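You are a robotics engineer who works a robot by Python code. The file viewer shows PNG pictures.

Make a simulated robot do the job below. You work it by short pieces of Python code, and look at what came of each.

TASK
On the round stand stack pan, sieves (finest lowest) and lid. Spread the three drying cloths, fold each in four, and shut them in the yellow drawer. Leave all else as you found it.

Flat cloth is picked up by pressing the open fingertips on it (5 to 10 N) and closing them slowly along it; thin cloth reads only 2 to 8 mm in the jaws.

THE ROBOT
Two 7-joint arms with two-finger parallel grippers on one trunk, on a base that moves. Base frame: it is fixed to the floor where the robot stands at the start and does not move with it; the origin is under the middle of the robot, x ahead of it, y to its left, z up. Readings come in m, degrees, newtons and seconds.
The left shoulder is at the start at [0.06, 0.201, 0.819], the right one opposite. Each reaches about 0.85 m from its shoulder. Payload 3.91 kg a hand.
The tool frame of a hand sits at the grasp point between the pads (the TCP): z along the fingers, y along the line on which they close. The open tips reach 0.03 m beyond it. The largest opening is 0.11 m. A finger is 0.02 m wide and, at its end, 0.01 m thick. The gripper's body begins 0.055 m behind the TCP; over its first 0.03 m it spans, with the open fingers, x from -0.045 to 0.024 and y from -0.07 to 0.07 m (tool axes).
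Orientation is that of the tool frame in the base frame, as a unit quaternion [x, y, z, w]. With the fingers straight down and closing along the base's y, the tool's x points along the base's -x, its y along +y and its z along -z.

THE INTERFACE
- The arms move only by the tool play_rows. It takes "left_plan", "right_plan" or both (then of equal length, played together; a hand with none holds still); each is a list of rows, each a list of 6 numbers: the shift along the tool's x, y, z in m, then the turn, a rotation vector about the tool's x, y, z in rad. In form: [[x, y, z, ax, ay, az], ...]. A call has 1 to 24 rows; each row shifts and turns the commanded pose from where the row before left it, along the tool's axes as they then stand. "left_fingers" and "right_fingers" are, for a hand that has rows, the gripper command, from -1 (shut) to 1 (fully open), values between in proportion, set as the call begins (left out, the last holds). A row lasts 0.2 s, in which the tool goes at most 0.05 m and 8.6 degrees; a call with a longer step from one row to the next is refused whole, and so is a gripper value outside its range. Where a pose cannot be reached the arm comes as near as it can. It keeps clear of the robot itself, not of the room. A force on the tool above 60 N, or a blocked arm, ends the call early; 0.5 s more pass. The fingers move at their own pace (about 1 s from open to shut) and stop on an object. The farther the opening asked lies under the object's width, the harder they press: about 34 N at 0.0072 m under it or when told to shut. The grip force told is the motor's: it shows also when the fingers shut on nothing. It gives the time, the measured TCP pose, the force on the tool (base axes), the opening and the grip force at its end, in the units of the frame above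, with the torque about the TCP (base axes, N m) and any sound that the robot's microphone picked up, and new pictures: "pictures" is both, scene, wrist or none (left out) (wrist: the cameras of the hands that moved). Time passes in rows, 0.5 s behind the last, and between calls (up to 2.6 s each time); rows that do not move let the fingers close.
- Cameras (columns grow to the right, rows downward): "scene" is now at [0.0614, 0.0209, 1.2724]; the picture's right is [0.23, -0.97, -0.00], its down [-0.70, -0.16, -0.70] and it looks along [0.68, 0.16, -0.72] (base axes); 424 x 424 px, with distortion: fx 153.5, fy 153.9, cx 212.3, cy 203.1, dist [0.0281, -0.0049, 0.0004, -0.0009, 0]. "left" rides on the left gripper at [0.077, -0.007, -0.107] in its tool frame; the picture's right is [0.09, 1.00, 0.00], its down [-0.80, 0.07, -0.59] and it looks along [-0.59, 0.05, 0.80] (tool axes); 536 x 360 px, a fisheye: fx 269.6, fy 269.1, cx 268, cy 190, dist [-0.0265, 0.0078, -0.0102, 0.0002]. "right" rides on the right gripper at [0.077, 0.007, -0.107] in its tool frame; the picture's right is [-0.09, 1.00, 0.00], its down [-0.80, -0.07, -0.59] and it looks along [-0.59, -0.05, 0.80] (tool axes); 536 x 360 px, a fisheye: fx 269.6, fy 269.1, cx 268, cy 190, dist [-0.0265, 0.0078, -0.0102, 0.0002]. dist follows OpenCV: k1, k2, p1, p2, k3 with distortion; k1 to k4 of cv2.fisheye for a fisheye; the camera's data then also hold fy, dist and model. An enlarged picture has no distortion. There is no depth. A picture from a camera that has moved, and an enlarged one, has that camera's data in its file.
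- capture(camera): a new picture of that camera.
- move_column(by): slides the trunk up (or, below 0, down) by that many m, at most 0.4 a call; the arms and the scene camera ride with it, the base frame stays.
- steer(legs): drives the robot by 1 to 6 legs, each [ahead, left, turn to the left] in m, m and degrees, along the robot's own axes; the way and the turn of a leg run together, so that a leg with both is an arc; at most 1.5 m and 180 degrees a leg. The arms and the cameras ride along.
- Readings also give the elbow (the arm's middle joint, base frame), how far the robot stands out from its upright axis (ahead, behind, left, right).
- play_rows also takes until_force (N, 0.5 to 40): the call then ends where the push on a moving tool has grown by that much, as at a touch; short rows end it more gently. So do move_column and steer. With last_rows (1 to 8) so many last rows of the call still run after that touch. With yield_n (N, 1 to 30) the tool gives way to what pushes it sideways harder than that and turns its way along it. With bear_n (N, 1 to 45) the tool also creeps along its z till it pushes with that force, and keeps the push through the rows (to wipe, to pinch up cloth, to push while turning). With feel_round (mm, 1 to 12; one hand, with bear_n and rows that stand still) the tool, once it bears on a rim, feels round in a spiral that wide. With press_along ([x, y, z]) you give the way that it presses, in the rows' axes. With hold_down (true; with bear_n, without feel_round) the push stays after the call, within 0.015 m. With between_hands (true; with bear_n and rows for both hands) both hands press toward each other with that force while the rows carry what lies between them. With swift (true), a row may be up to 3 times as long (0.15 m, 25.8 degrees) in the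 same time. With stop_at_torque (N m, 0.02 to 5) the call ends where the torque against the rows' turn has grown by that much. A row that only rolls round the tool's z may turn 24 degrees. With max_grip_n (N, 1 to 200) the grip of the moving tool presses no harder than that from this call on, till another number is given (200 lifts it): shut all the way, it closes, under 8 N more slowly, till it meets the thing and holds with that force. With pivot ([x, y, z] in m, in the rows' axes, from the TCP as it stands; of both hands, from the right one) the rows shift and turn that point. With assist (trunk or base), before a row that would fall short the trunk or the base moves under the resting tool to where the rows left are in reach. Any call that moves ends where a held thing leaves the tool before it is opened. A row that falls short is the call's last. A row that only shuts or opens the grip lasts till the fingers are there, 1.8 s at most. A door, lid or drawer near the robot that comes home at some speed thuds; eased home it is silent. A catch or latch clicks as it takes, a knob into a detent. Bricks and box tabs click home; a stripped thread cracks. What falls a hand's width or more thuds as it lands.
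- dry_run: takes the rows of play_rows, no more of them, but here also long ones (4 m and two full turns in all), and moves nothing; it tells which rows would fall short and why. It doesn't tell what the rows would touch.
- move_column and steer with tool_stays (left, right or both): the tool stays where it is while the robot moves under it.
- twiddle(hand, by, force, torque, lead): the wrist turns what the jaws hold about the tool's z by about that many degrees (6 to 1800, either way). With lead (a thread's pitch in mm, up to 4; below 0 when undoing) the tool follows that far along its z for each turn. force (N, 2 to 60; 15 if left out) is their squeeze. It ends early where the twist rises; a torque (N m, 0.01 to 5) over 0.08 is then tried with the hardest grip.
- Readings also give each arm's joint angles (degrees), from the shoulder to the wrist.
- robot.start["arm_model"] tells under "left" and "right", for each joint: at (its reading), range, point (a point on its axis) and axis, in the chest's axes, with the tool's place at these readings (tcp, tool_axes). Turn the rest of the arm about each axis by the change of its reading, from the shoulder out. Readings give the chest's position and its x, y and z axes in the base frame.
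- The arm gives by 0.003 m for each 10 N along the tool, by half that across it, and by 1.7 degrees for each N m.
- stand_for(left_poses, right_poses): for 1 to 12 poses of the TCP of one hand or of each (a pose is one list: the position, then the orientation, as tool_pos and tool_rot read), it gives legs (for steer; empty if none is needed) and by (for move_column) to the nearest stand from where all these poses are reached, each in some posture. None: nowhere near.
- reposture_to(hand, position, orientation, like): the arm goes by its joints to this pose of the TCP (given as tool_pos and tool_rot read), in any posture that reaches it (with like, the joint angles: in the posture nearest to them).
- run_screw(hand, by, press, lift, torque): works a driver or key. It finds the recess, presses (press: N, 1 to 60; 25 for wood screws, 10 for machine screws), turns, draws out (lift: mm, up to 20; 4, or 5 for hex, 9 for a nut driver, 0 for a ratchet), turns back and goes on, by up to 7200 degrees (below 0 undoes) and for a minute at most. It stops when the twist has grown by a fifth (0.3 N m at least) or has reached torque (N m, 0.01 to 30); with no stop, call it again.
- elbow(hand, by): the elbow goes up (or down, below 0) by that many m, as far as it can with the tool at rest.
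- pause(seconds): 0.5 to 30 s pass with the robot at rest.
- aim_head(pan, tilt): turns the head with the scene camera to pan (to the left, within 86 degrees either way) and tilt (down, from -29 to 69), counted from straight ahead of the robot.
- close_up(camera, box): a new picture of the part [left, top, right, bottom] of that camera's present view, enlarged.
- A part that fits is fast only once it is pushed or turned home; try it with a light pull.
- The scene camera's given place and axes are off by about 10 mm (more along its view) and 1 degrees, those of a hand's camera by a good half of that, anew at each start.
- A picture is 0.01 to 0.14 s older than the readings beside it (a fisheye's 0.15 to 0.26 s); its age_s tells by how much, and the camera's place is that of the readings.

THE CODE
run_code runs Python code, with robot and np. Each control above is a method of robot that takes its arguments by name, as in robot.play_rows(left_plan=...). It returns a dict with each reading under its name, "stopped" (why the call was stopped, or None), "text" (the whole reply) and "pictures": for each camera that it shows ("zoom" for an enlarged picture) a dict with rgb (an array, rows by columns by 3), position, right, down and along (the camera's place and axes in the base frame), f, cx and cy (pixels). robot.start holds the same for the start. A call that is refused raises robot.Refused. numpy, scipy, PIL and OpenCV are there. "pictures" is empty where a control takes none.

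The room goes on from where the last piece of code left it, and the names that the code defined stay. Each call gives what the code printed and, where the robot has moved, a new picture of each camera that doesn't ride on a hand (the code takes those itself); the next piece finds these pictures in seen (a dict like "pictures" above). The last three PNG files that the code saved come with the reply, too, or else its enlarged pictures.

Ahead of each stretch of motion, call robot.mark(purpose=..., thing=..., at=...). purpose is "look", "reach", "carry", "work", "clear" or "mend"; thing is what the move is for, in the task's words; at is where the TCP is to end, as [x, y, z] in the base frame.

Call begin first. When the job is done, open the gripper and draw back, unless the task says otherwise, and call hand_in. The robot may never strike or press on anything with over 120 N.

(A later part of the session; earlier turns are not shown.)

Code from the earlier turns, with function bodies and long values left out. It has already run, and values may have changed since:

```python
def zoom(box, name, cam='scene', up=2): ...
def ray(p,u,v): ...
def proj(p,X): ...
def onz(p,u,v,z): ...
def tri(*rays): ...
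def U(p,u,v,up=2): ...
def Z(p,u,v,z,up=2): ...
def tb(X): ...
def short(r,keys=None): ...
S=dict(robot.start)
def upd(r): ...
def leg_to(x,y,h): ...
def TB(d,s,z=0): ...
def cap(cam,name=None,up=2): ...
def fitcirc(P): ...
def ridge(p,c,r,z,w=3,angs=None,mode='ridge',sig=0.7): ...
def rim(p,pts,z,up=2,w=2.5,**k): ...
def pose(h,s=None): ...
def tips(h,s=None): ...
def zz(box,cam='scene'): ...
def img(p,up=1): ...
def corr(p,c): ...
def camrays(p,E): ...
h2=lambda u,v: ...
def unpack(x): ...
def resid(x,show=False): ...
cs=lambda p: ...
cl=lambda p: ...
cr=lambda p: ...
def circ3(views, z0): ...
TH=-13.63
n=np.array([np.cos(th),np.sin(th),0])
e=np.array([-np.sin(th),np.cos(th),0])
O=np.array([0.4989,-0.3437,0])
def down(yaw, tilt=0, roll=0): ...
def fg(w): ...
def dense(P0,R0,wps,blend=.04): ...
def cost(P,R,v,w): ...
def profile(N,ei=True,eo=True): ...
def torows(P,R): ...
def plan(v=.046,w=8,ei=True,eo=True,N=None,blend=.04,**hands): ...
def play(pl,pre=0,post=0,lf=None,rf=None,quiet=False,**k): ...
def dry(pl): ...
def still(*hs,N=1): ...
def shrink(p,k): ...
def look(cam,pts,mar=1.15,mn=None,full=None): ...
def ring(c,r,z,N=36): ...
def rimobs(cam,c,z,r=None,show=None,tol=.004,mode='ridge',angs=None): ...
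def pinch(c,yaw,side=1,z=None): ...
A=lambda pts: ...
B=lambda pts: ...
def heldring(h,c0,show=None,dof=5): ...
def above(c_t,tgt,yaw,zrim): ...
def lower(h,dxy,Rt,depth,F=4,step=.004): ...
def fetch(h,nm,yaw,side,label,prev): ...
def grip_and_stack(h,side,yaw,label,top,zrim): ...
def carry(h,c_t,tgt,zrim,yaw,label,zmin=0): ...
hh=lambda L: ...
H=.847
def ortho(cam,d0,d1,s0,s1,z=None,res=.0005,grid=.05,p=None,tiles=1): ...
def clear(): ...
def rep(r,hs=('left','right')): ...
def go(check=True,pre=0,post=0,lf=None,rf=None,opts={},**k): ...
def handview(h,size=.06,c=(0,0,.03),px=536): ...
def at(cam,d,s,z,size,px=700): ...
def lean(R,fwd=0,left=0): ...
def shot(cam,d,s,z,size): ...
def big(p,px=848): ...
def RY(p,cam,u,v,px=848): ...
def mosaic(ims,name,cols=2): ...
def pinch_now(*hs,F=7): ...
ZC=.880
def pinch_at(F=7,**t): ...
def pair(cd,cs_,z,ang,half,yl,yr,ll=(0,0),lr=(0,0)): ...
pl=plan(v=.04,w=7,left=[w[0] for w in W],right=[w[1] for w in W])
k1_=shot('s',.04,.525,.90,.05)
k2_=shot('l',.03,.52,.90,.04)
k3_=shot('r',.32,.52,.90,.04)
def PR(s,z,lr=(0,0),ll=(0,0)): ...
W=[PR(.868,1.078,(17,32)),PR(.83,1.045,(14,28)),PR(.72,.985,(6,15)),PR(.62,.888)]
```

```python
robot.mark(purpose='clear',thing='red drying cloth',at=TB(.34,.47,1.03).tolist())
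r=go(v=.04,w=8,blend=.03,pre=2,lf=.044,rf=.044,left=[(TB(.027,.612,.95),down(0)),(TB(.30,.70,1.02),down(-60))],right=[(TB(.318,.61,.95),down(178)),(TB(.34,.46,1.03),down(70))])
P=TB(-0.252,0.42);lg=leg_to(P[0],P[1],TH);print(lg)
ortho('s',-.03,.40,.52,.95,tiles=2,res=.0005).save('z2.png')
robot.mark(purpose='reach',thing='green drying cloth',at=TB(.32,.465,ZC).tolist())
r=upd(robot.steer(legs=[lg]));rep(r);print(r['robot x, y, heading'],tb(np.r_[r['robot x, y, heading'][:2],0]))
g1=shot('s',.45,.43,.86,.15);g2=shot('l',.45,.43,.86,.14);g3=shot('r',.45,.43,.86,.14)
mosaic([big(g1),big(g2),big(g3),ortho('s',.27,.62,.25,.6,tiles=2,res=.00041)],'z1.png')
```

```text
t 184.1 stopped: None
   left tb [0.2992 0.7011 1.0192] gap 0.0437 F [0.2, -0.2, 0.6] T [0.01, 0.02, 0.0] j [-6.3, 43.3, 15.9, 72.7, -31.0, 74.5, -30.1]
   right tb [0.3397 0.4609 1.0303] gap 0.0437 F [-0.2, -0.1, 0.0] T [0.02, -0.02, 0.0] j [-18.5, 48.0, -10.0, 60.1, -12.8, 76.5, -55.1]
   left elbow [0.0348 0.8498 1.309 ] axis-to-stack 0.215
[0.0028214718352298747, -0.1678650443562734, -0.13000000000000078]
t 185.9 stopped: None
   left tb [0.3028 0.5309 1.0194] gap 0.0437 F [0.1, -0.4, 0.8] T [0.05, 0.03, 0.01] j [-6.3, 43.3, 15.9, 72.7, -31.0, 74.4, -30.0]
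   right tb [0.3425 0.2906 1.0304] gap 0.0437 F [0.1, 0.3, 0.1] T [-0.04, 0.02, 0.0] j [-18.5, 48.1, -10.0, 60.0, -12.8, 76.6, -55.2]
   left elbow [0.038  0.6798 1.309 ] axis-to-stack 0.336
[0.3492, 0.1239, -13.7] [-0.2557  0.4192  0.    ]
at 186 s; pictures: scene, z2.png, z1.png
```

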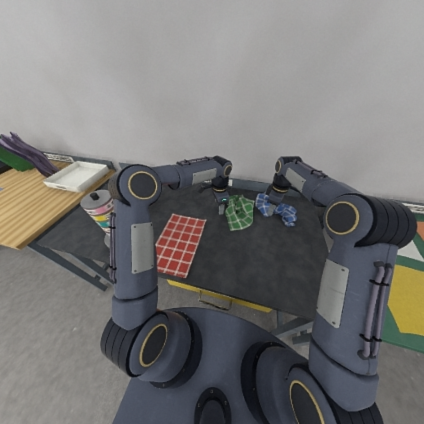

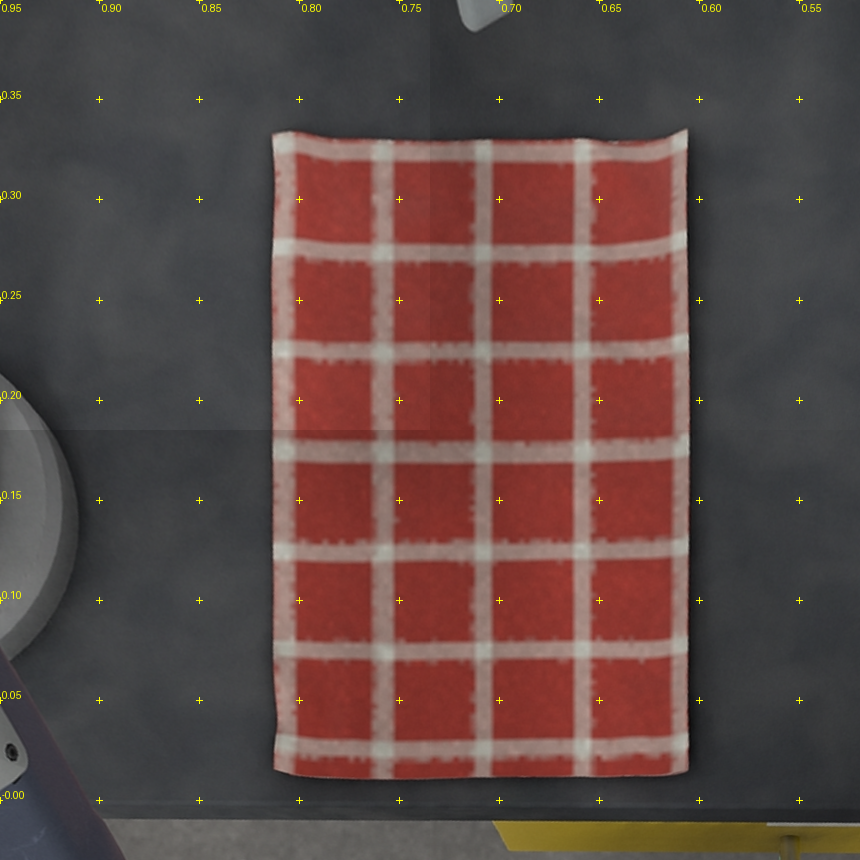

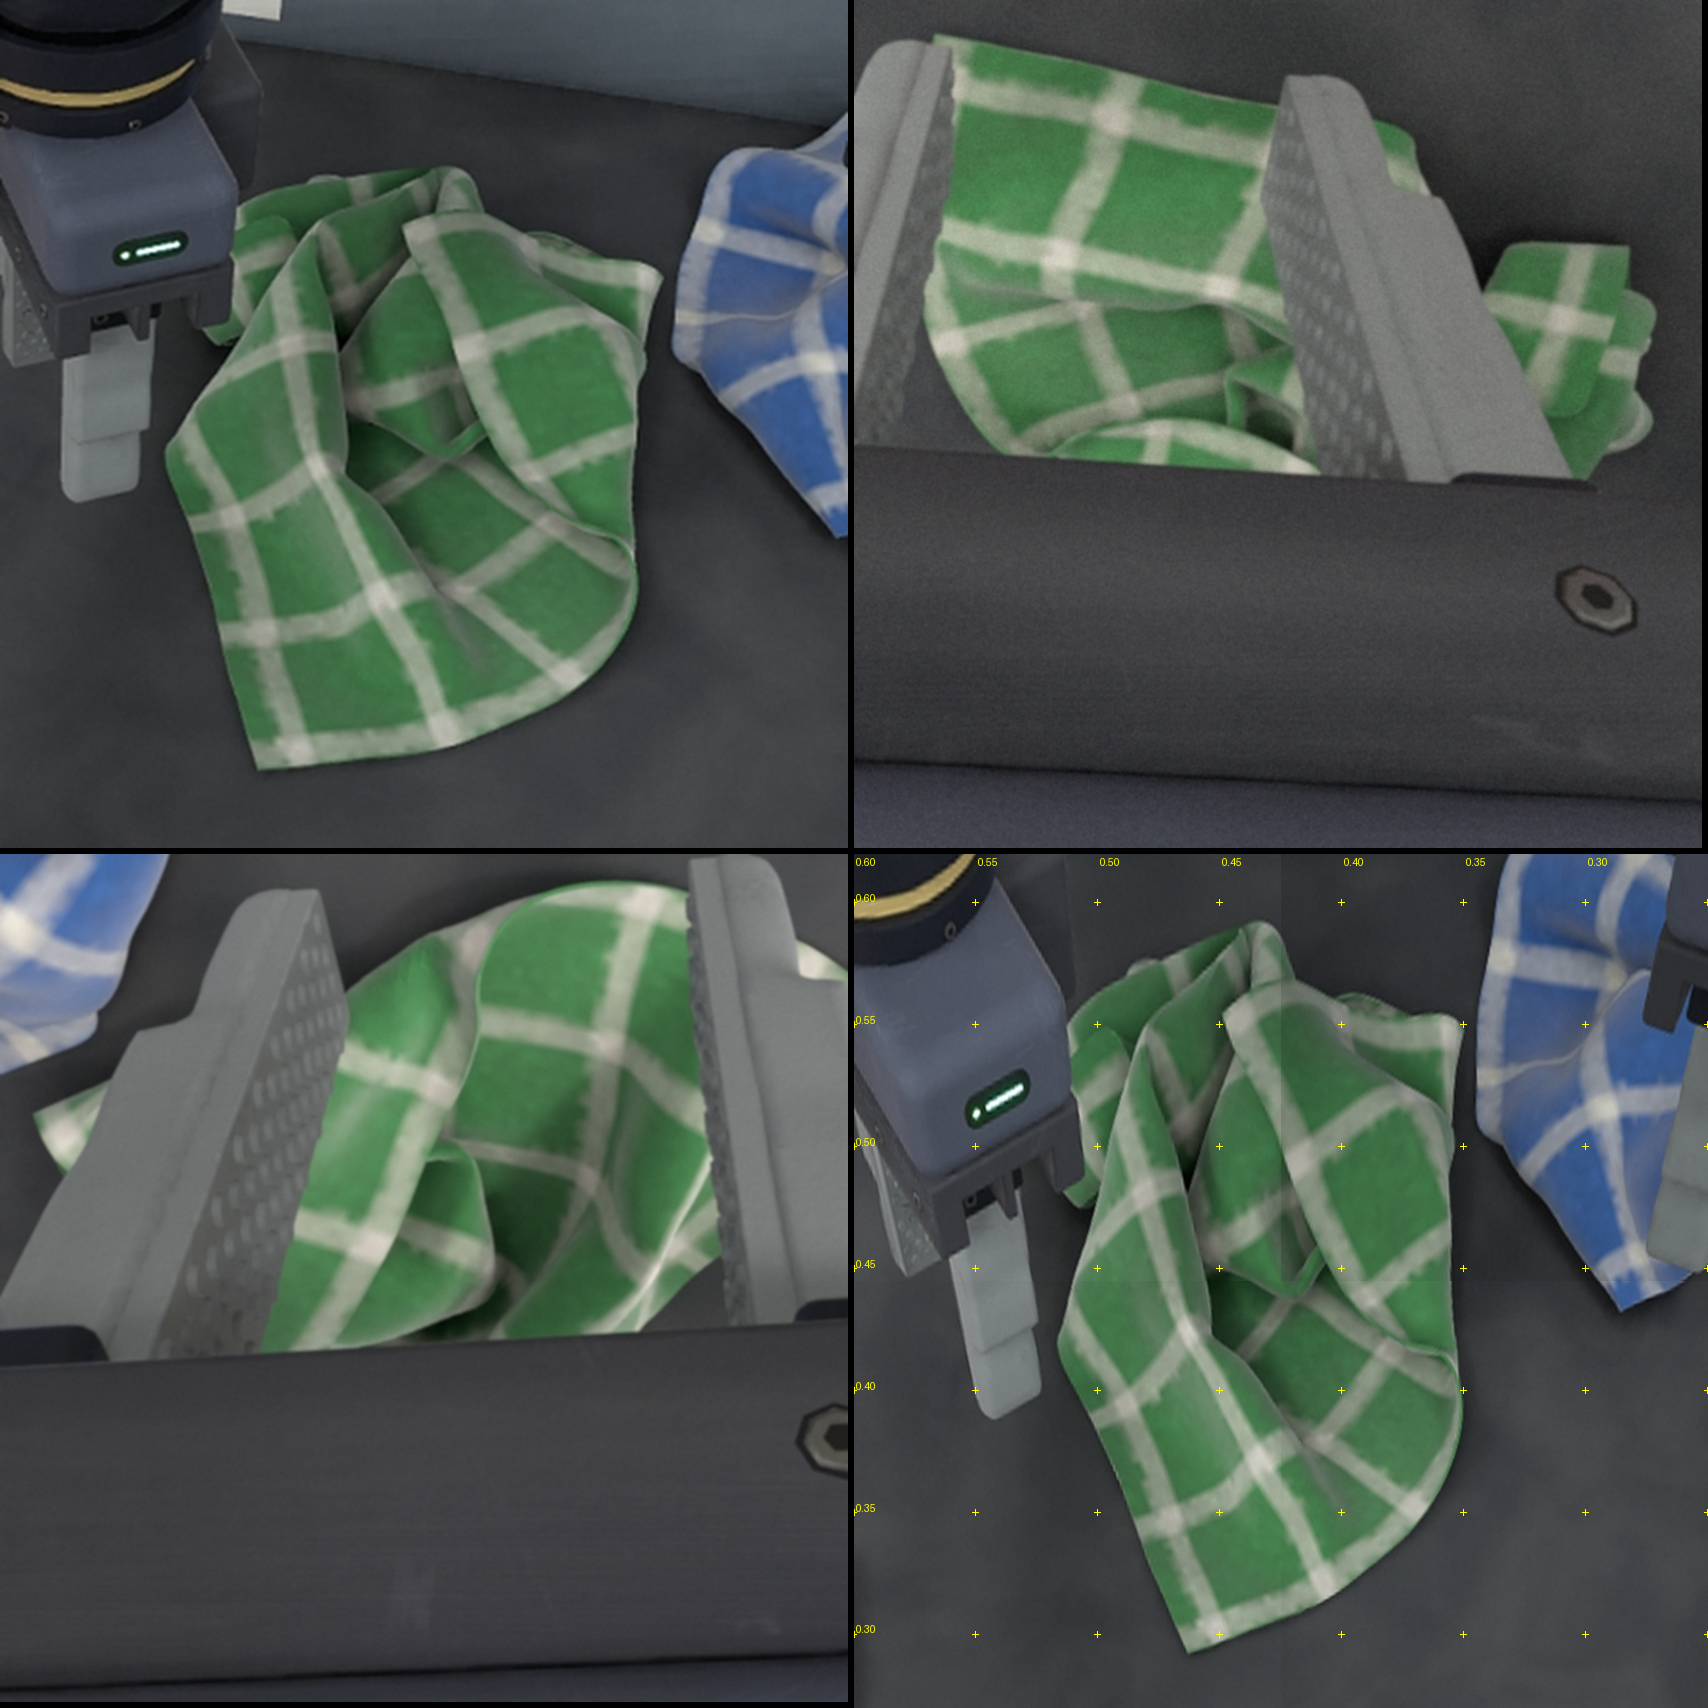

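```python
robot.mark(purpose='reach',thing='green drying cloth',at=TB(.324,.464,ZC).tolist())
r=go(v=.035,blend=.02,left=[(TB(.322,.466,ZC+.05),down(-67.6)),(TB(.324,.464,ZC+.008),down(-67.6))])
mosaic([ortho('l',.26,.40,.39,.53,res=.0002,grid=.02,z=H+.002),at('r',.55,.36,.85,.04)],'z1.png')
```

```text
t 188.3 stopped: None
   left tb [0.3242 0.4631 0.8888] gap 0.0437 F [0.4, 0.0, 0.6] T [-0.02, 0.05, 0.01] j [-9.3, 61.1, 13.9, 68.6, -35.7, 62.3, -30.7]
   left elbow [0.1002 0.6311 1.239 ] axis-to-stack 0.335
at 188 s; pictures: scene, z1.png
```

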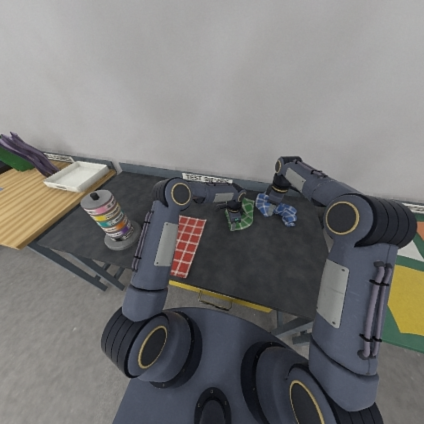

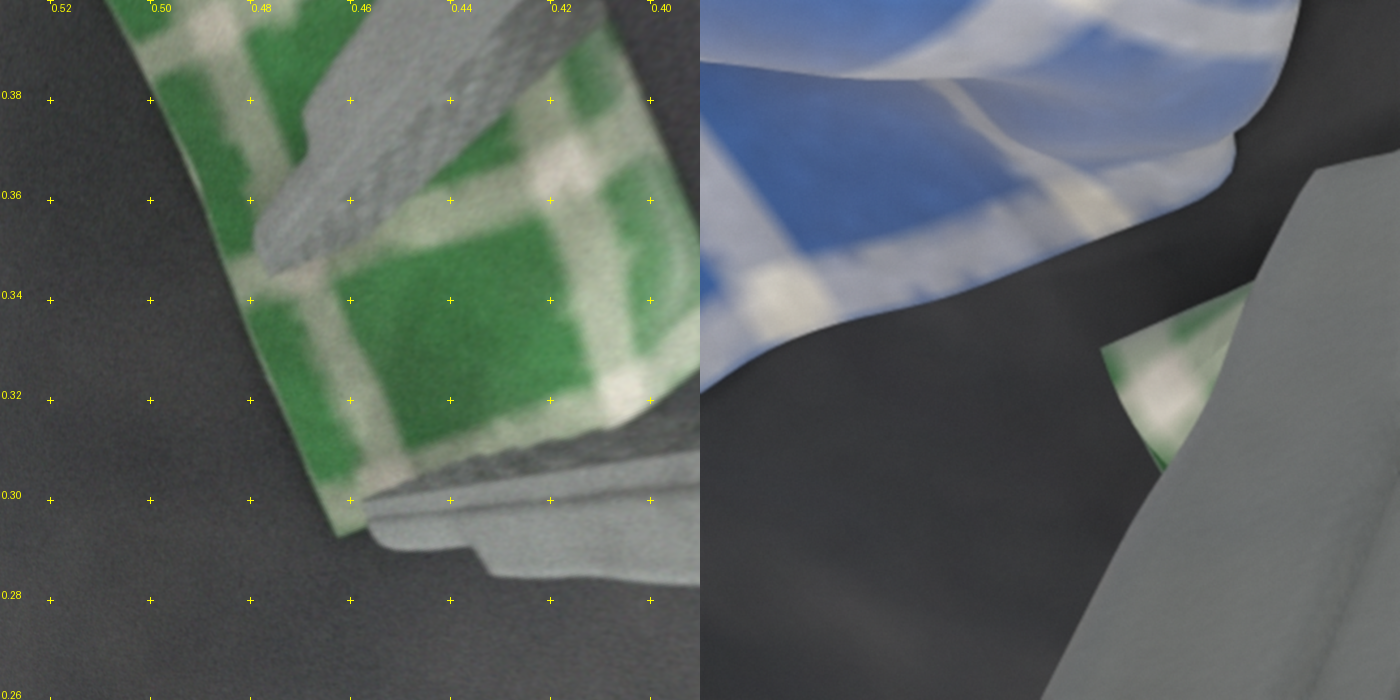

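```python
r=pinch_at(left=(.3245,.4645));assert S['left_finger_gap']>.0015
robot.mark(purpose='work',thing='green drying cloth',at=TB(.17,.50,1.31).tolist())
r=go(v=.035,left=[(TB(.29,.47,1.02),lean(down(-68),3)),(TB(.17,.50,1.31),lean(down(-75),22))],right=[(TB(.24,.24,1.03),down(65,15))],post=1)
k1_=shot('s',.18,.49,1.05,.22);k2_=shot('r',.2,.48,.96,.16);k3_=shot('l',.2,.48,1.0,.14);mosaic([big(k1_),big(k2_).rotate(180),big(k3_)],'z1.png')
```

```text
touch z [0.8809] [[0.2, -0.8, 1.7]] None
t 194.6 stopped: None
   left tb [0.3242 0.4646 0.8807] gap 0.0062 F [-0.8, -0.5, 6.7] T [0.05, -0.02, 0.01] j [-9.0, 61.7, 13.5, 68.9, -35.9, 61.2, -30.6]
   left elbow [0.1012 0.6313 1.236 ] axis-to-stack 0.334
t 198.3 stopped: None
   left tb [0.1715 0.4983 1.3079] gap 0.0022 F [-0.2, -0.2, 0.1] T [0.03, 0.05, 0.03] j [-25.8, 14.1, 22.4, 70.5, -35.0, 94.6, -34.7]
   right tb [0.2403 0.24   1.0302] gap 0.0437 F [0.4, 0.4, -0.2] T [-0.04, 0.04, -0.01] j [-9.6, 24.1, -7.0, 94.7, -4.5, 55.7, -60.7]
   left elbow [-0.1178  0.6986  1.389 ] axis-to-stack 0.408
at 200 s; pictures: scene, z1.png
```

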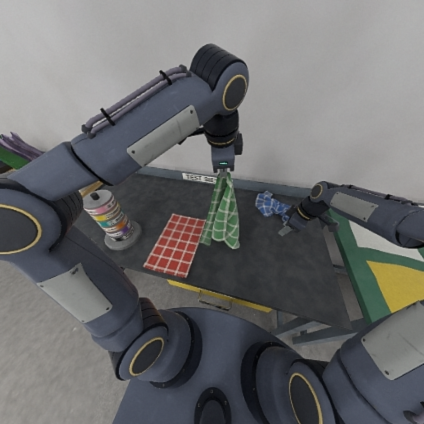

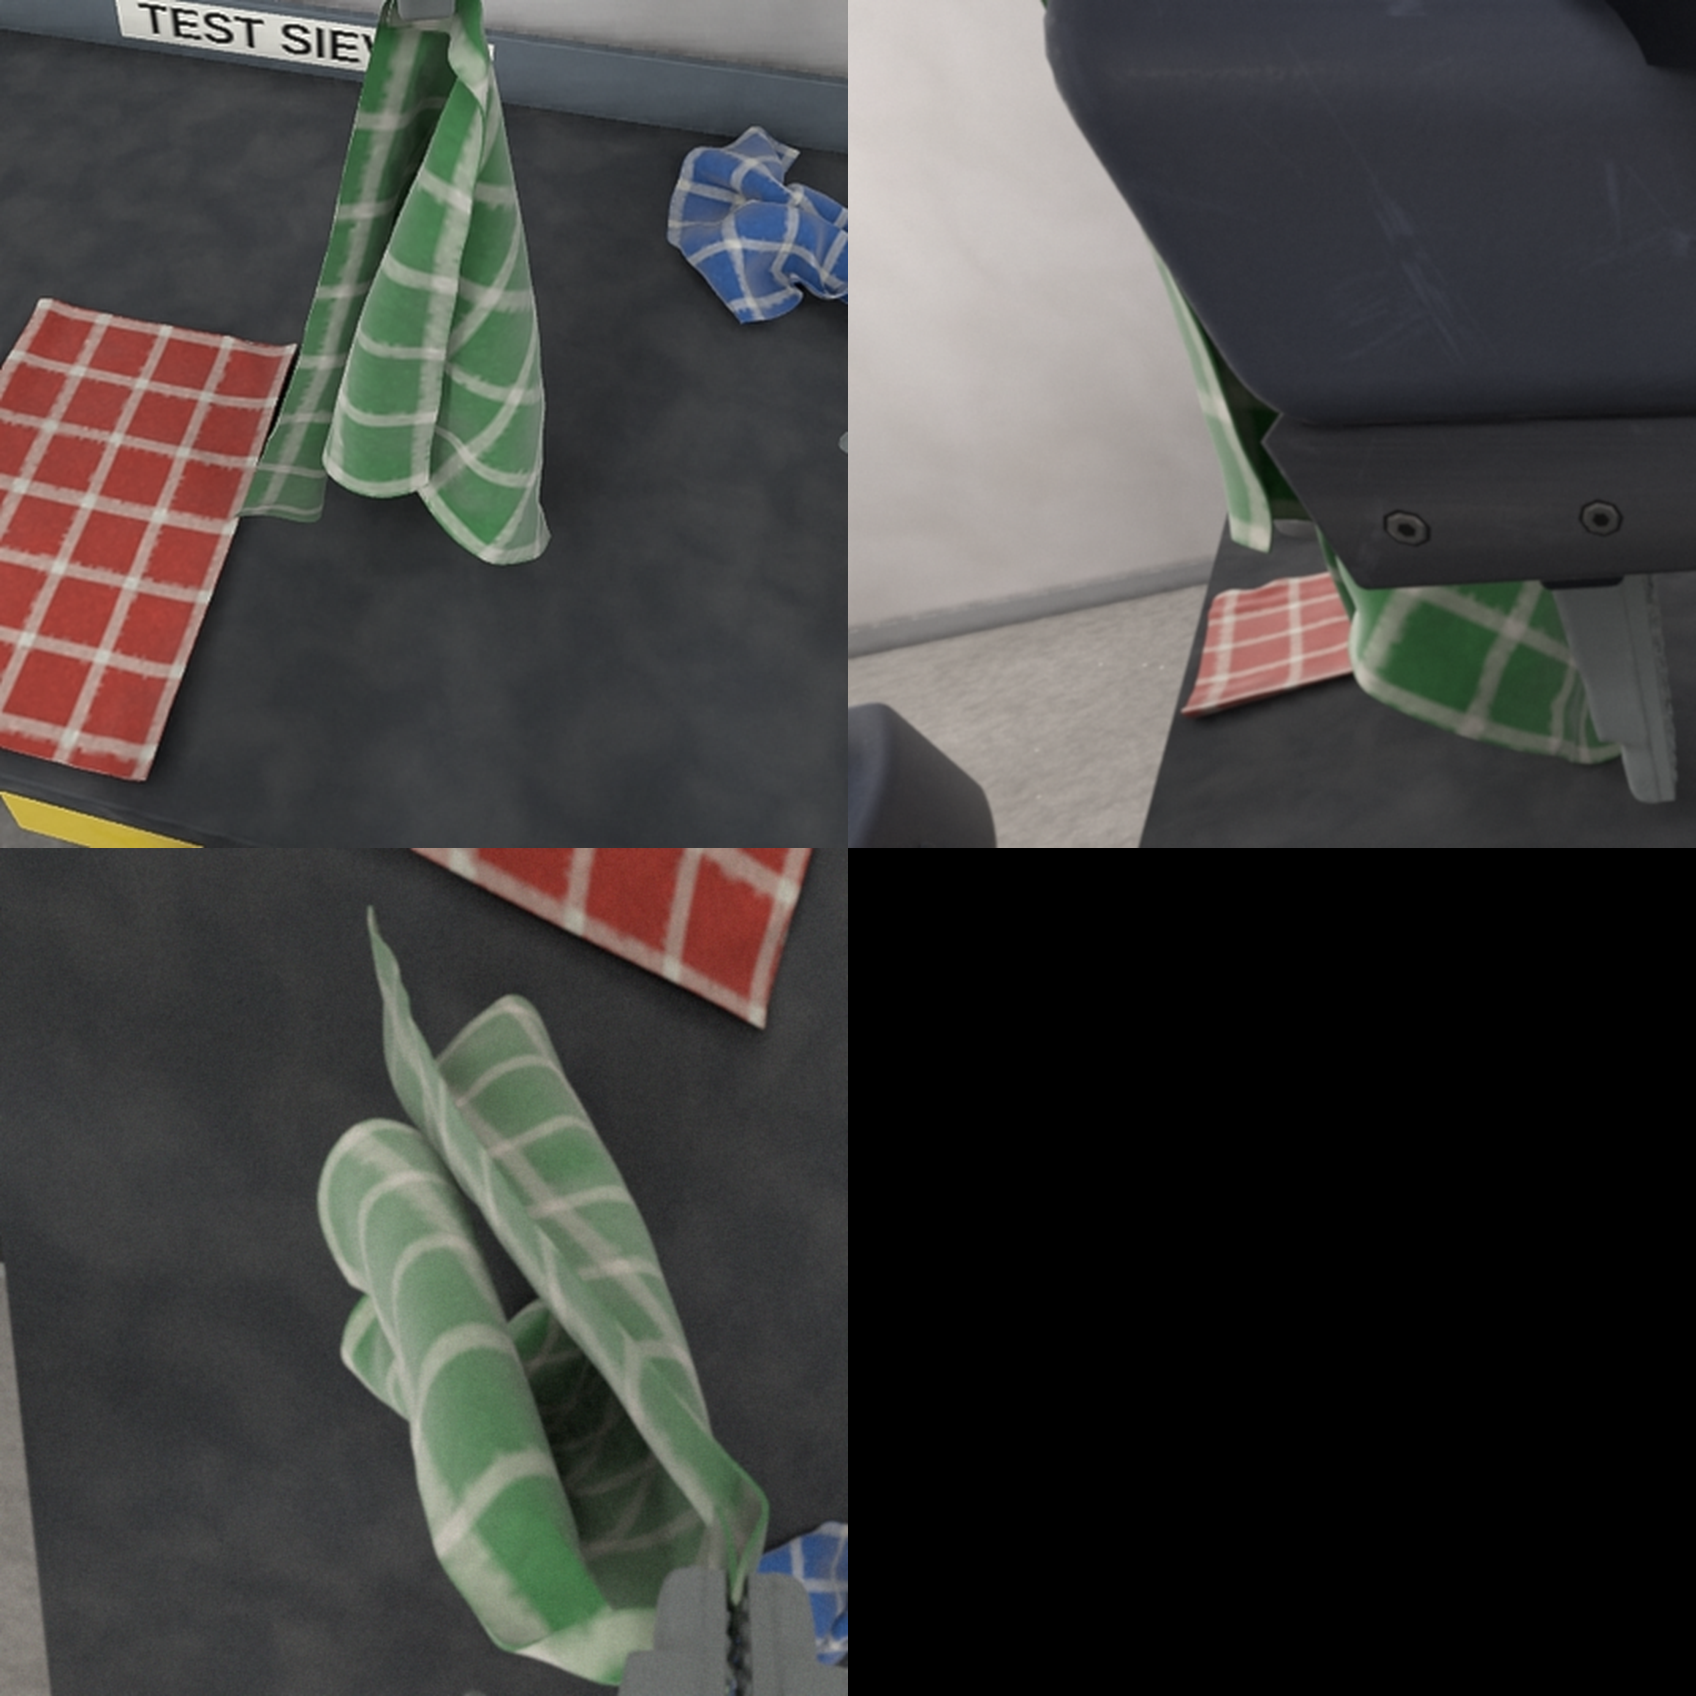

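```python
m1=shot('s',.13,.48,.99,.06);m2=shot('r',.13,.48,.99,.06);m3=shot('l',.13,.48,.99,.06)
mosaic([big(m1,800),big(m2,800),big(m3,800)],'z1.png')
X,er=tri(RY(k1_,'s',428,487),RY(k2_,'r',847-420,847-550),RY(k3_,'l',365,442));print(tb(X),er)
X,er=tri(RY(k1_,'s',240,517),RY(k3_,'l',370,58));print('B',tb(X),er)
```

```text
[0.1362 0.4697 1.0064] [0.0086, 0.0086, 0.0073]
B [0.1331 0.5799 0.9485] [0.0024, 0.0024]
at 204 s; pictures: z1.png
```

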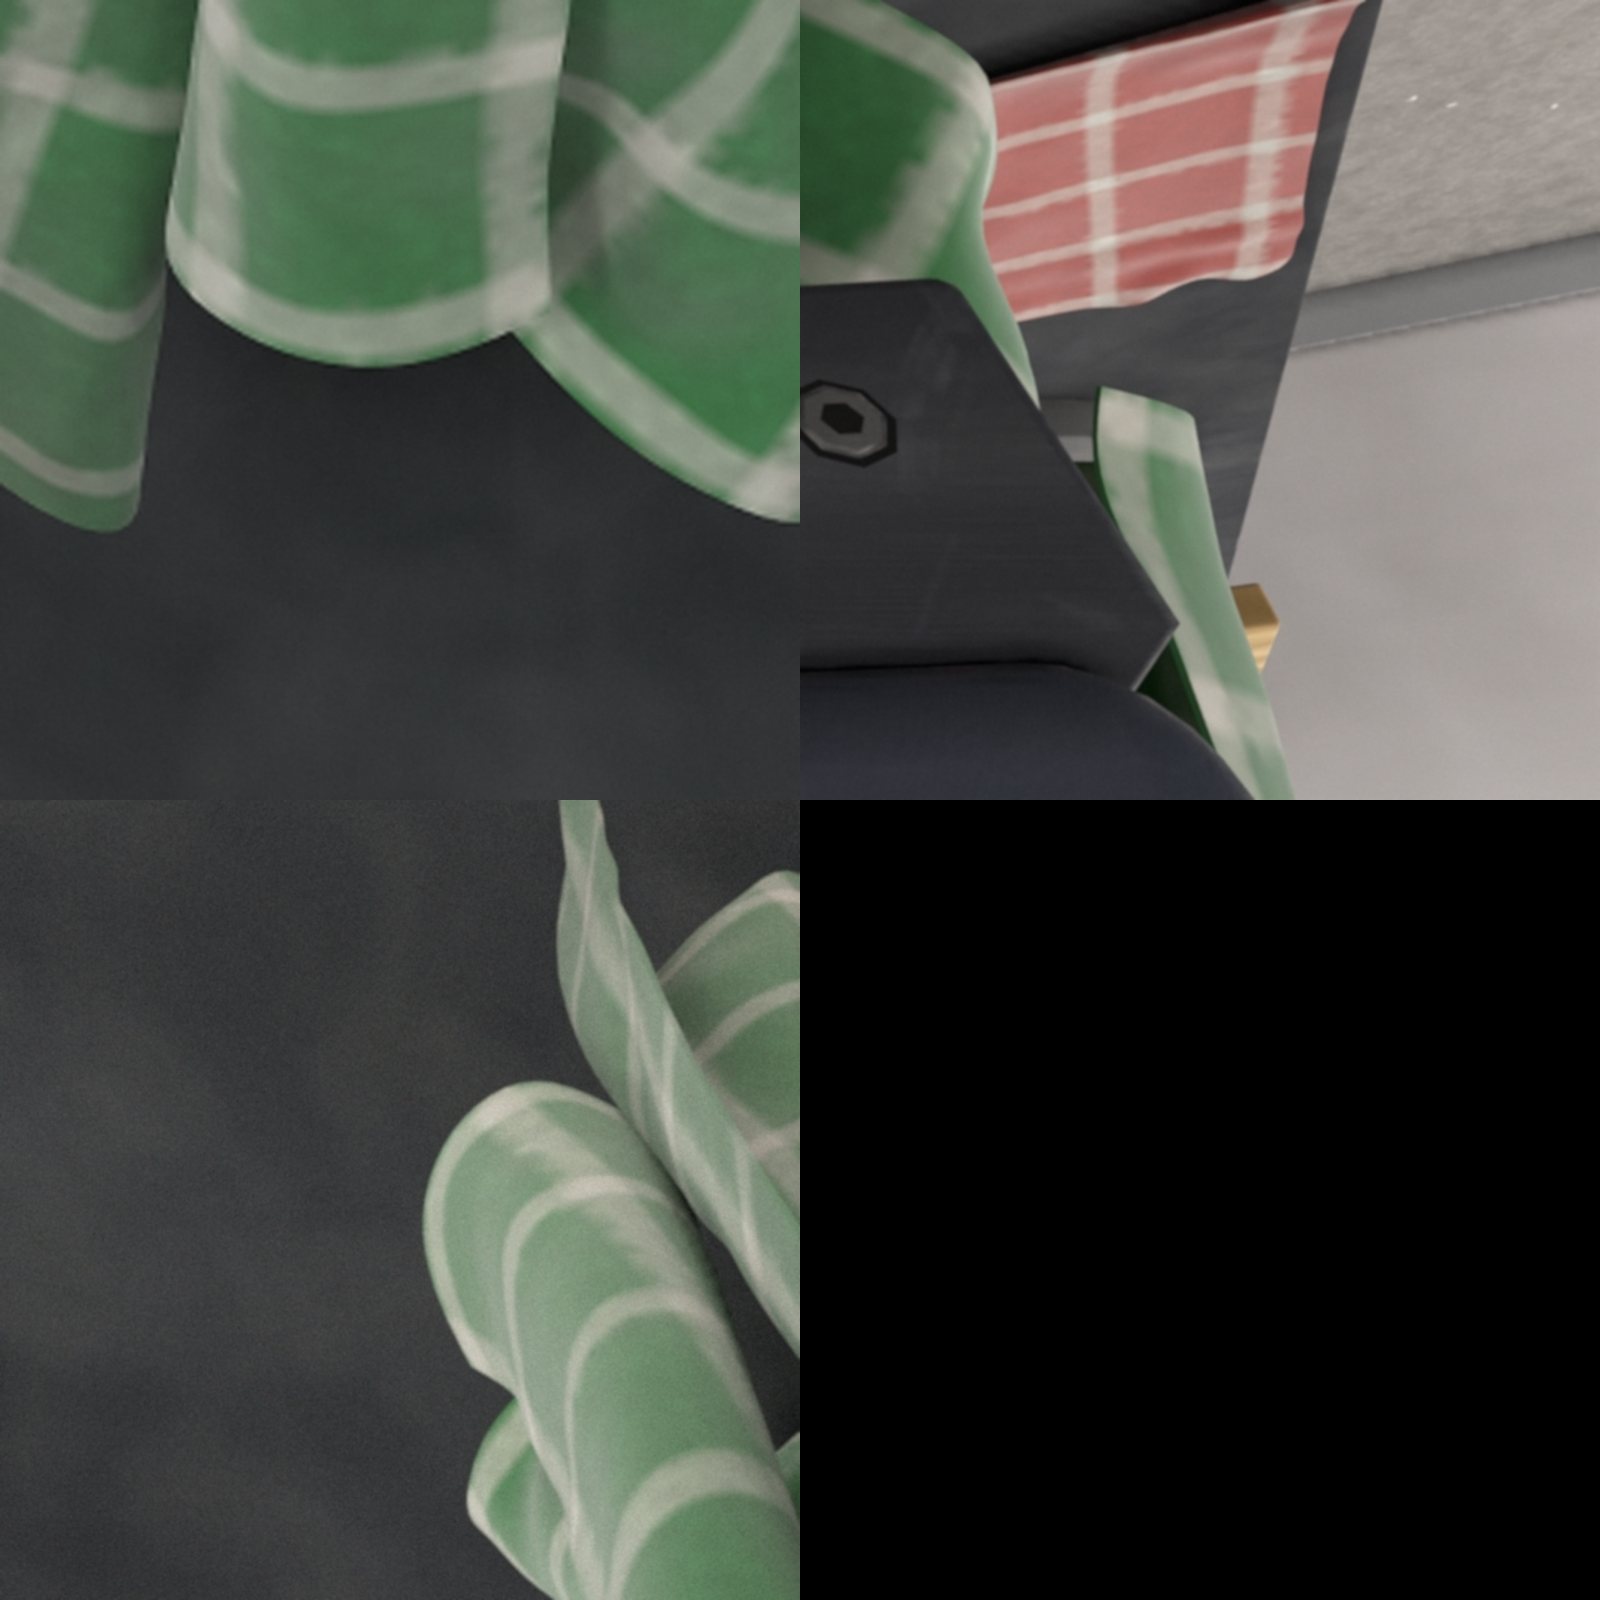

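```python
def T3(*a):
    X,er=tri(*[RY(p,c,u,v,800) for p,c,u,v in a]);print(tb(X),er);return X
Cg=T3((m1,'s',553,305),(m2,'r',301,387),(m3,'l',472,565))
T3((m1,'s',400,365),(m2,'r',395,415));T3((m1,'s',370,367),(m3,'l',425,440));T3((m1,'s',168,250),(m3,'l',530,282))
T3((m1,'s',566,55),(m2,'r',400,720))
T3((m1,'s',790,522),(m3,'l',470,700))
m4=shot('s',.13,.48,.99,.06);print(np.abs(m4['rgb'].astype(float)-m1['rgb']).mean())
```

```text
[0.1369 0.4633 1.0039] [0.0046, 0.0031, 0.006]
[0.1241 0.4795 1.0065] [0.0017, 0.0017]
[0.1228 0.4856 1.0008] [0.0024, 0.0024]
[0.1393 0.5193 0.995 ] [0.0015, 0.0015]
[0.1469 0.4621 1.0594] [0.0023, 0.0023]
[0.1386 0.4209 0.9542] [0.0023, 0.0023]
11.02439702741189
at 204 s; pictures: 569_zoom.png
```

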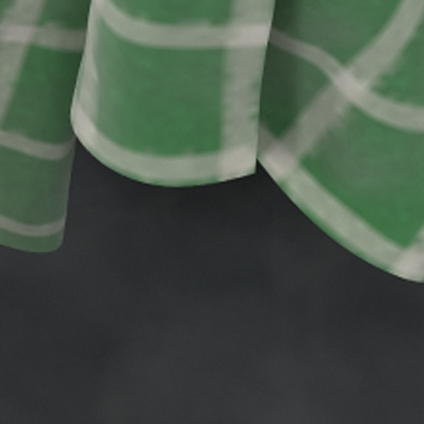

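```python
m1=shot('s',.13,.48,.99,.06);m2=shot('r',.13,.48,.99,.06);m3=shot('l',.13,.48,.99,.06);m5=shot('s',.13,.48,.99,.06)
print(np.abs(m4['rgb'].astype(float)-m1['rgb']).mean(),np.abs(m5['rgb'].astype(float)-m1['rgb']).mean())
mosaic([big(m1,800),big(m2,800),big(m3,800),big(m5,800)],'z1.png')
```

```text
0.9196629880147146 0.9226518927257624
at 204 s; pictures: z1.png
```

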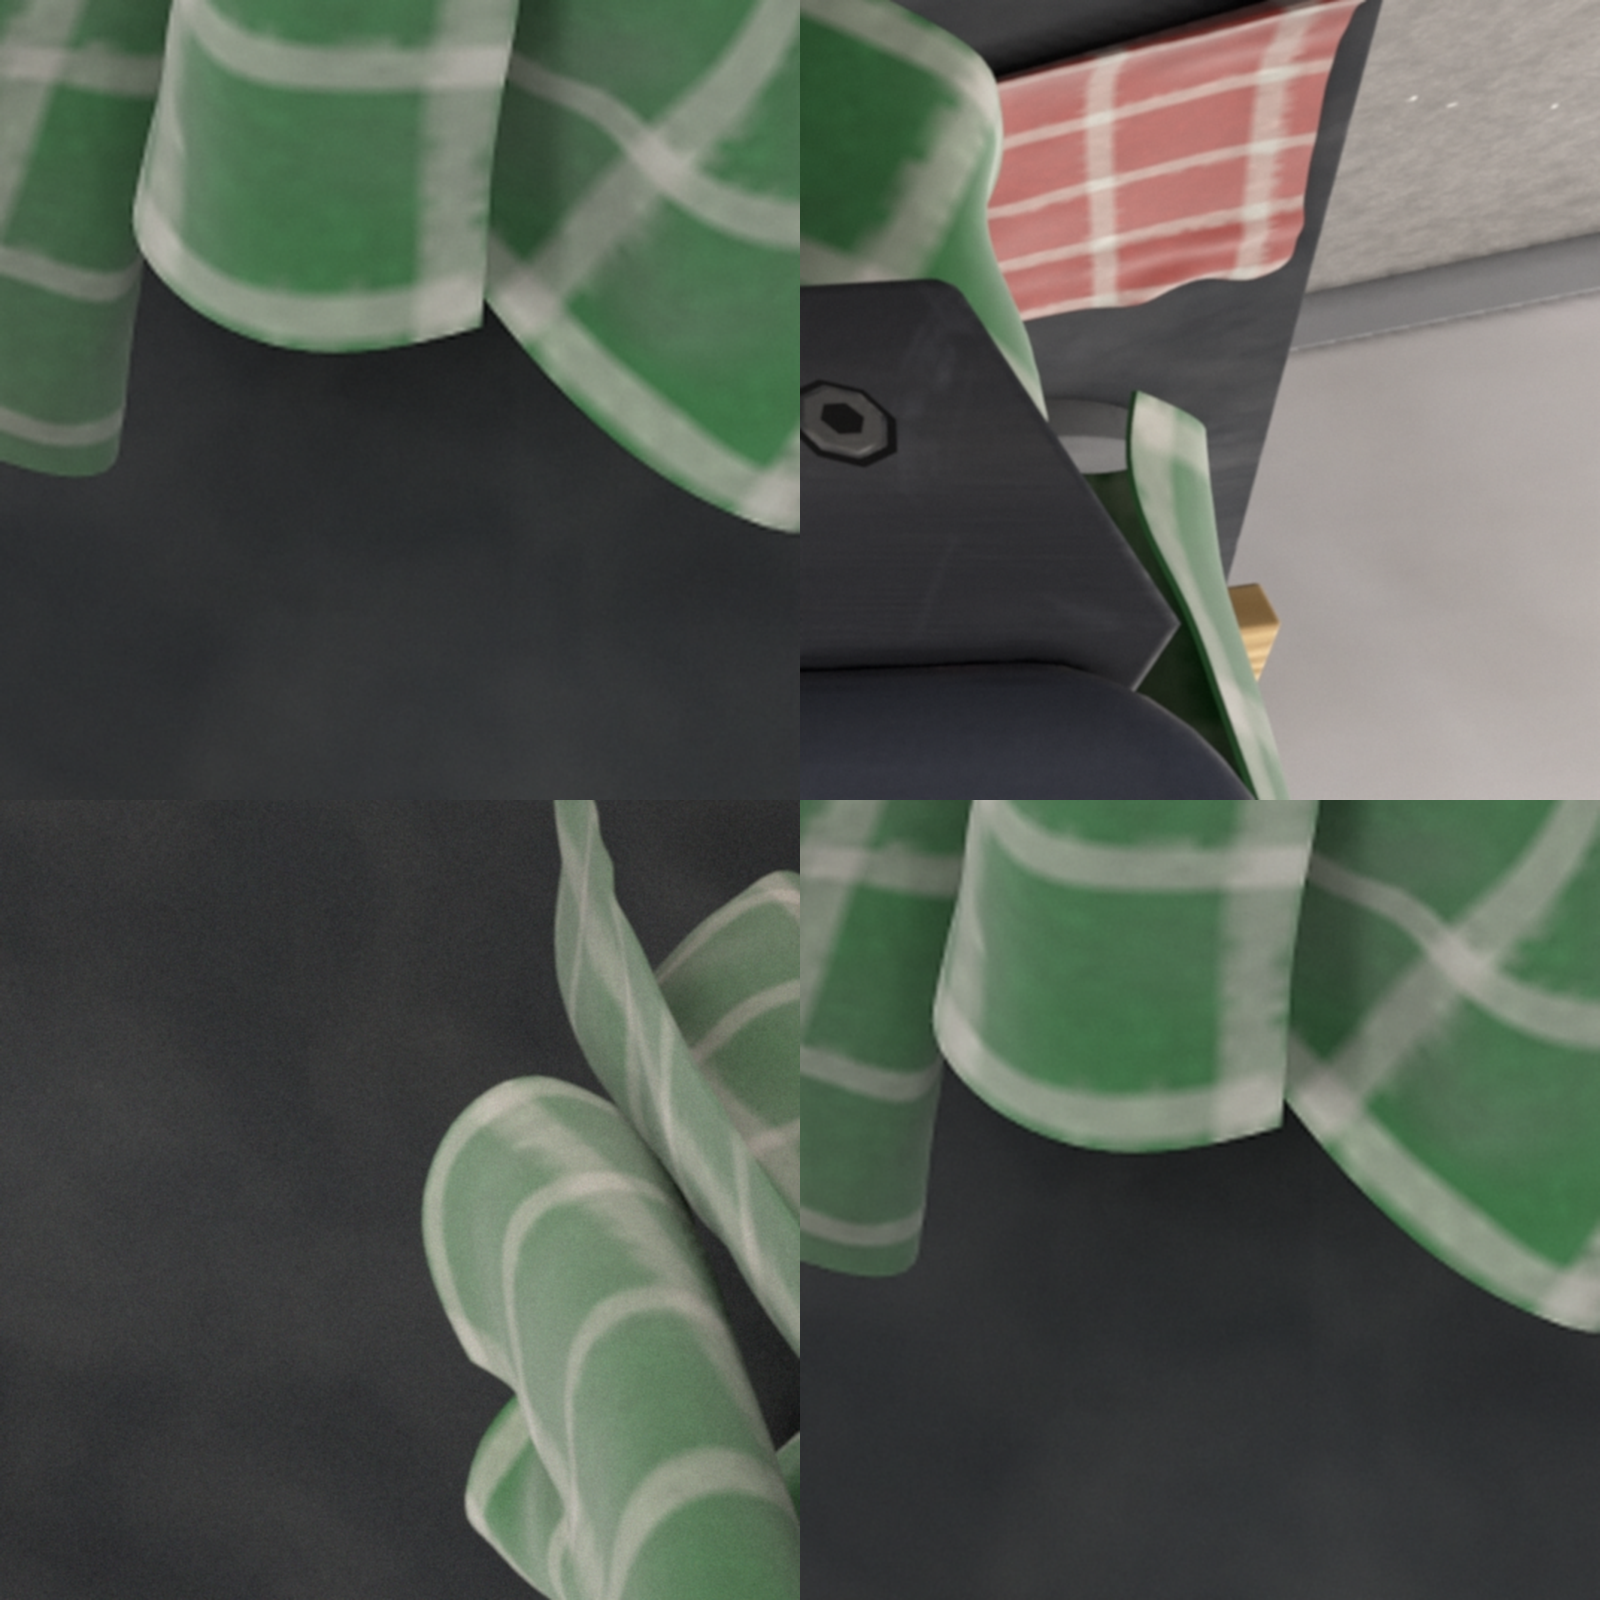

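```python
Cg=T3((m1,'s',482,326),(m2,'r',337,391),(m3,'l',472,560))
T3((m1,'s',330,352),(m2,'r',406,428));T3((m1,'s',135,222),(m3,'l',535,277));T3((m1,'s',508,60),(m2,'r',422,705))
T3((m1,'s',790,532),(m3,'l',467,700))
def ray_at_s(r_,s):
    o,d=r_;return tb(o+d*((s-(o-O)@e)/(d@e)))
for q in [(247,410),(222,320),(190,220),(202,130)]:print(q,[ray_at_s(RY(m2,'r',*q,800),s).round(3).tolist() for s in(.41,.44)])
for zz_ in(1.02,1.0,.98):print(zz_,[tb(onz(cl(m3),u*536/800,v*536/800,zz_))[:2].round(3).tolist() for u,v in[(515,595),(467,700),(560,795),(520,700)]])
```

```text
[0.133  0.4686 1.0044] [0.0004, 0.0012, 0.0008]
[0.1225 0.4895 1.0067] [0.0008, 0.0008]
[0.1388 0.5228 1.0029] [0.0, 0.0]
[0.1435 0.4696 1.0574] [0.0006, 0.0006]
[0.1379 0.4204 0.9527] [0.002, 0.002]
(247, 410) [[0.156, 0.41, 1.025], [0.152, 0.44, 1.015]]
(222, 320) [[0.153, 0.41, 1.01], [0.15, 0.44, 0.998]]
(190, 220) [[0.151, 0.41, 0.992], [0.148, 0.44, 0.978]]
(202, 130) [[0.143, 0.41, 0.976], [0.139, 0.44, 0.96]]
1.02 [[0.14, 0.468], [0.133, 0.444], [0.154, 0.428], [0.143, 0.447]]
1.0 [[0.142, 0.463], [0.134, 0.438], [0.156, 0.421], [0.145, 0.44]]
0.98 [[0.143, 0.457], [0.135, 0.431], [0.158, 0.413], [0.147, 0.434]]
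at 204 s; pictures: none, as the robot has not moved
```

```python
Rg=down(72,86);zt=Rg.apply([0,0,1]);print(zt@n,zt@e,zt[2])
G=TB(.1305,.491,1.0155)-.03*zt
robot.mark(purpose='reach',thing='green drying cloth',at=G.tolist())
r=go(v=.03,w=7.5,blend=.03,rf=.036,right=[(G-.075*zt,Rg),(G-.03*zt,Rg)])
mosaic([handview('right',.05,(0,0,.04),800),big(shot('s',.13,.46,1.01,.07),800)],'z1.png')
```

```text
0.30826424450779 0.9487397904213919 -0.06975647374412536
t 208.0 stopped: None
   right tb [0.1129 0.4341 1.0187] gap 0.0359 F [0.1, 0.6, 0.6] T [-0.04, 0.03, -0.05] j [59.5, 90.1, 79.3, 136.3, 59.3, -17.5, -162.5]
at 208 s; pictures: scene, z1.png
```

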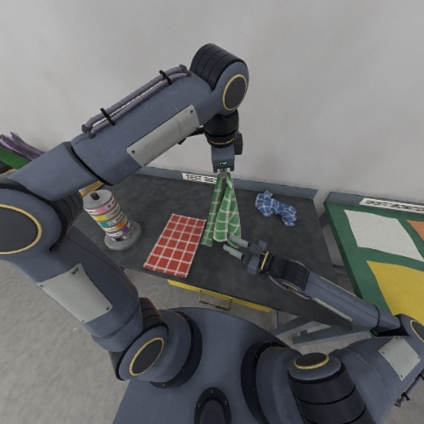

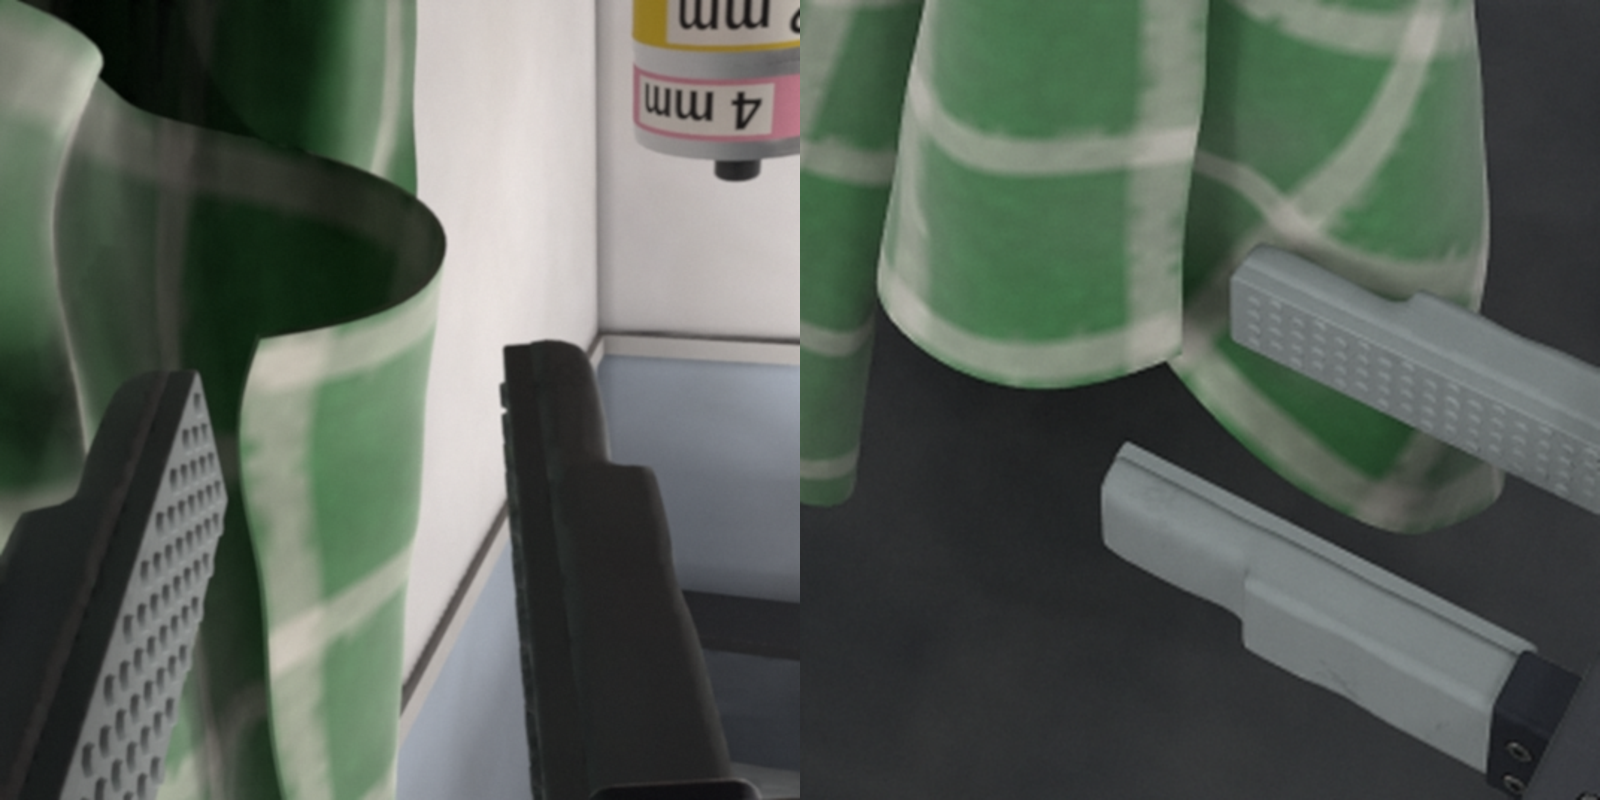

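```python
print(tb(np.array(S['right_elbow'])))
G2=G+.003*n+.002*zt
r=go(v=.012,right=[(G2,Rg)])
v1=handview('right',.05,(0,0,.03),700)
r=play(still('right'),rf=0)
mosaic([v1,handview('right',.05,(0,0,.03),700),big(shot('s',.13,.47,1.01,.07),700)],'z1.png',3)
print(tb(np.array(S['right_elbow'])))
pl=plan(v=.035,w=7,left=[(TB(.10,.54,1.29),lean(down(-83),10)),(TB(-.005,.575,1.26),down(-90))],right=[(TB(.09,.40,1.08),down(78,60)),(TB(.03,.32,1.19),down(85,25)),(TB(-.005,.29,1.26),down(90))]);d=dry(pl)
```

```text
[-0.0233 -0.0564  0.968 ]
t 209.3 stopped: None
   right tb [0.1248 0.4647 1.0169] gap 0.0359 F [0.6, 0.5, 0.3] T [-0.04, 0.02, 0.02] j [52.7, 92.9, 78.2, 132.7, 50.0, -19.2, -153.8]
t 210.7 stopped: None
   right tb [0.1247 0.4652 1.0173] gap 0.0 F [0.5, 0.6, 0.5] T [-0.05, 0.03, 0.01] j [52.6, 93.0, 78.3, 132.8, 50.0, -19.4, -153.8]
[ 0.0111 -0.0285  0.961 ]
dry 14 every row is in reach
at 212 s; pictures: scene, z1.png
```

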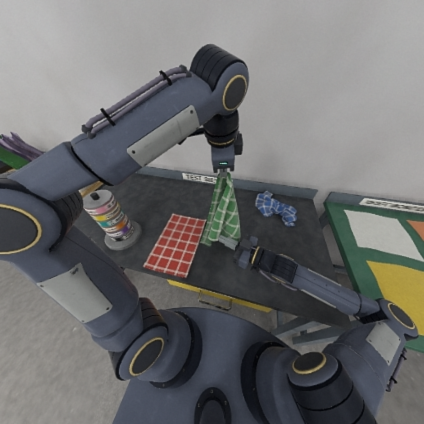

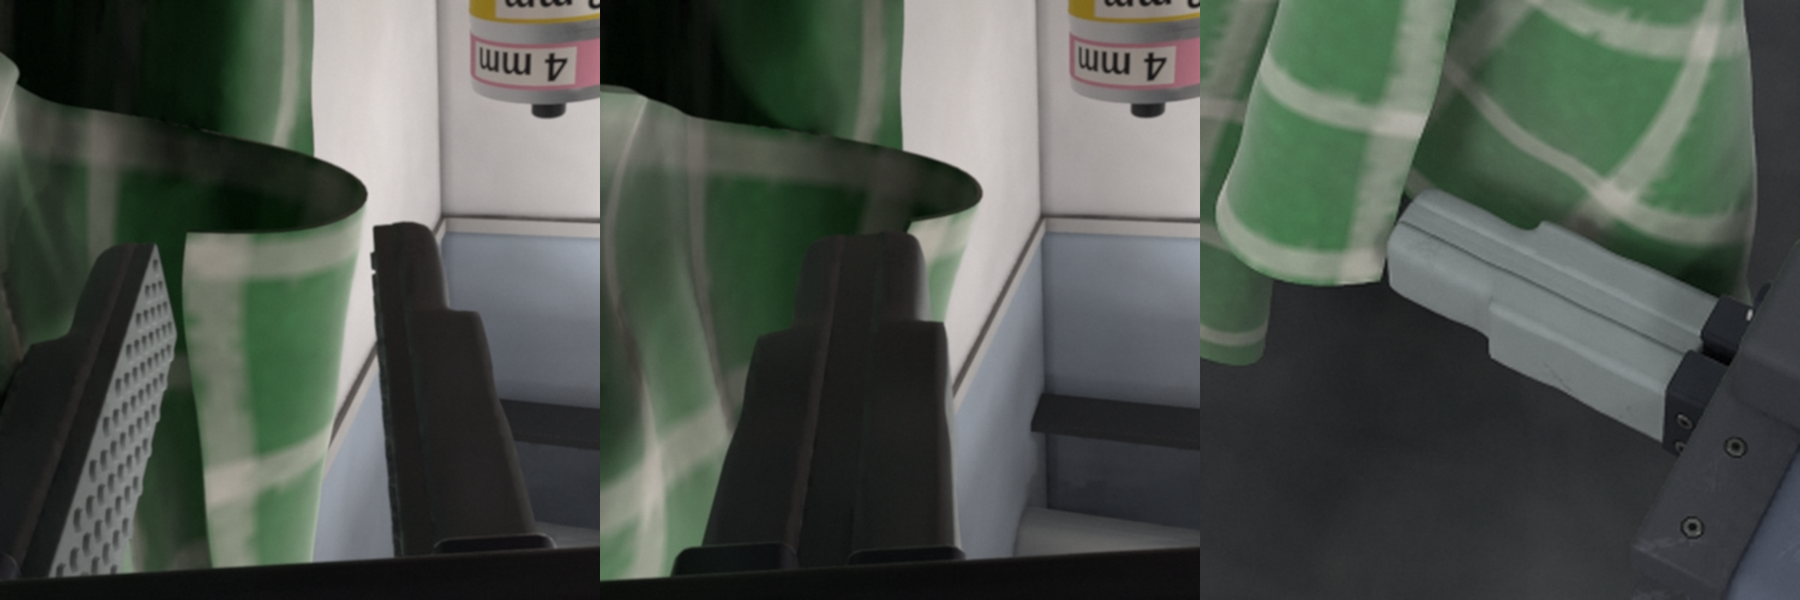

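```python
m1=shot('s',.13,.47,1.0,.09);m2=shot('r',.13,.50,1.0,.05);m3=shot('l',.14,.46,1.0,.12)
mosaic([big(m1,800),big(m2,800),big(m3,800)],'z1.png')
```

```text
at 212 s; pictures: z1.png
```

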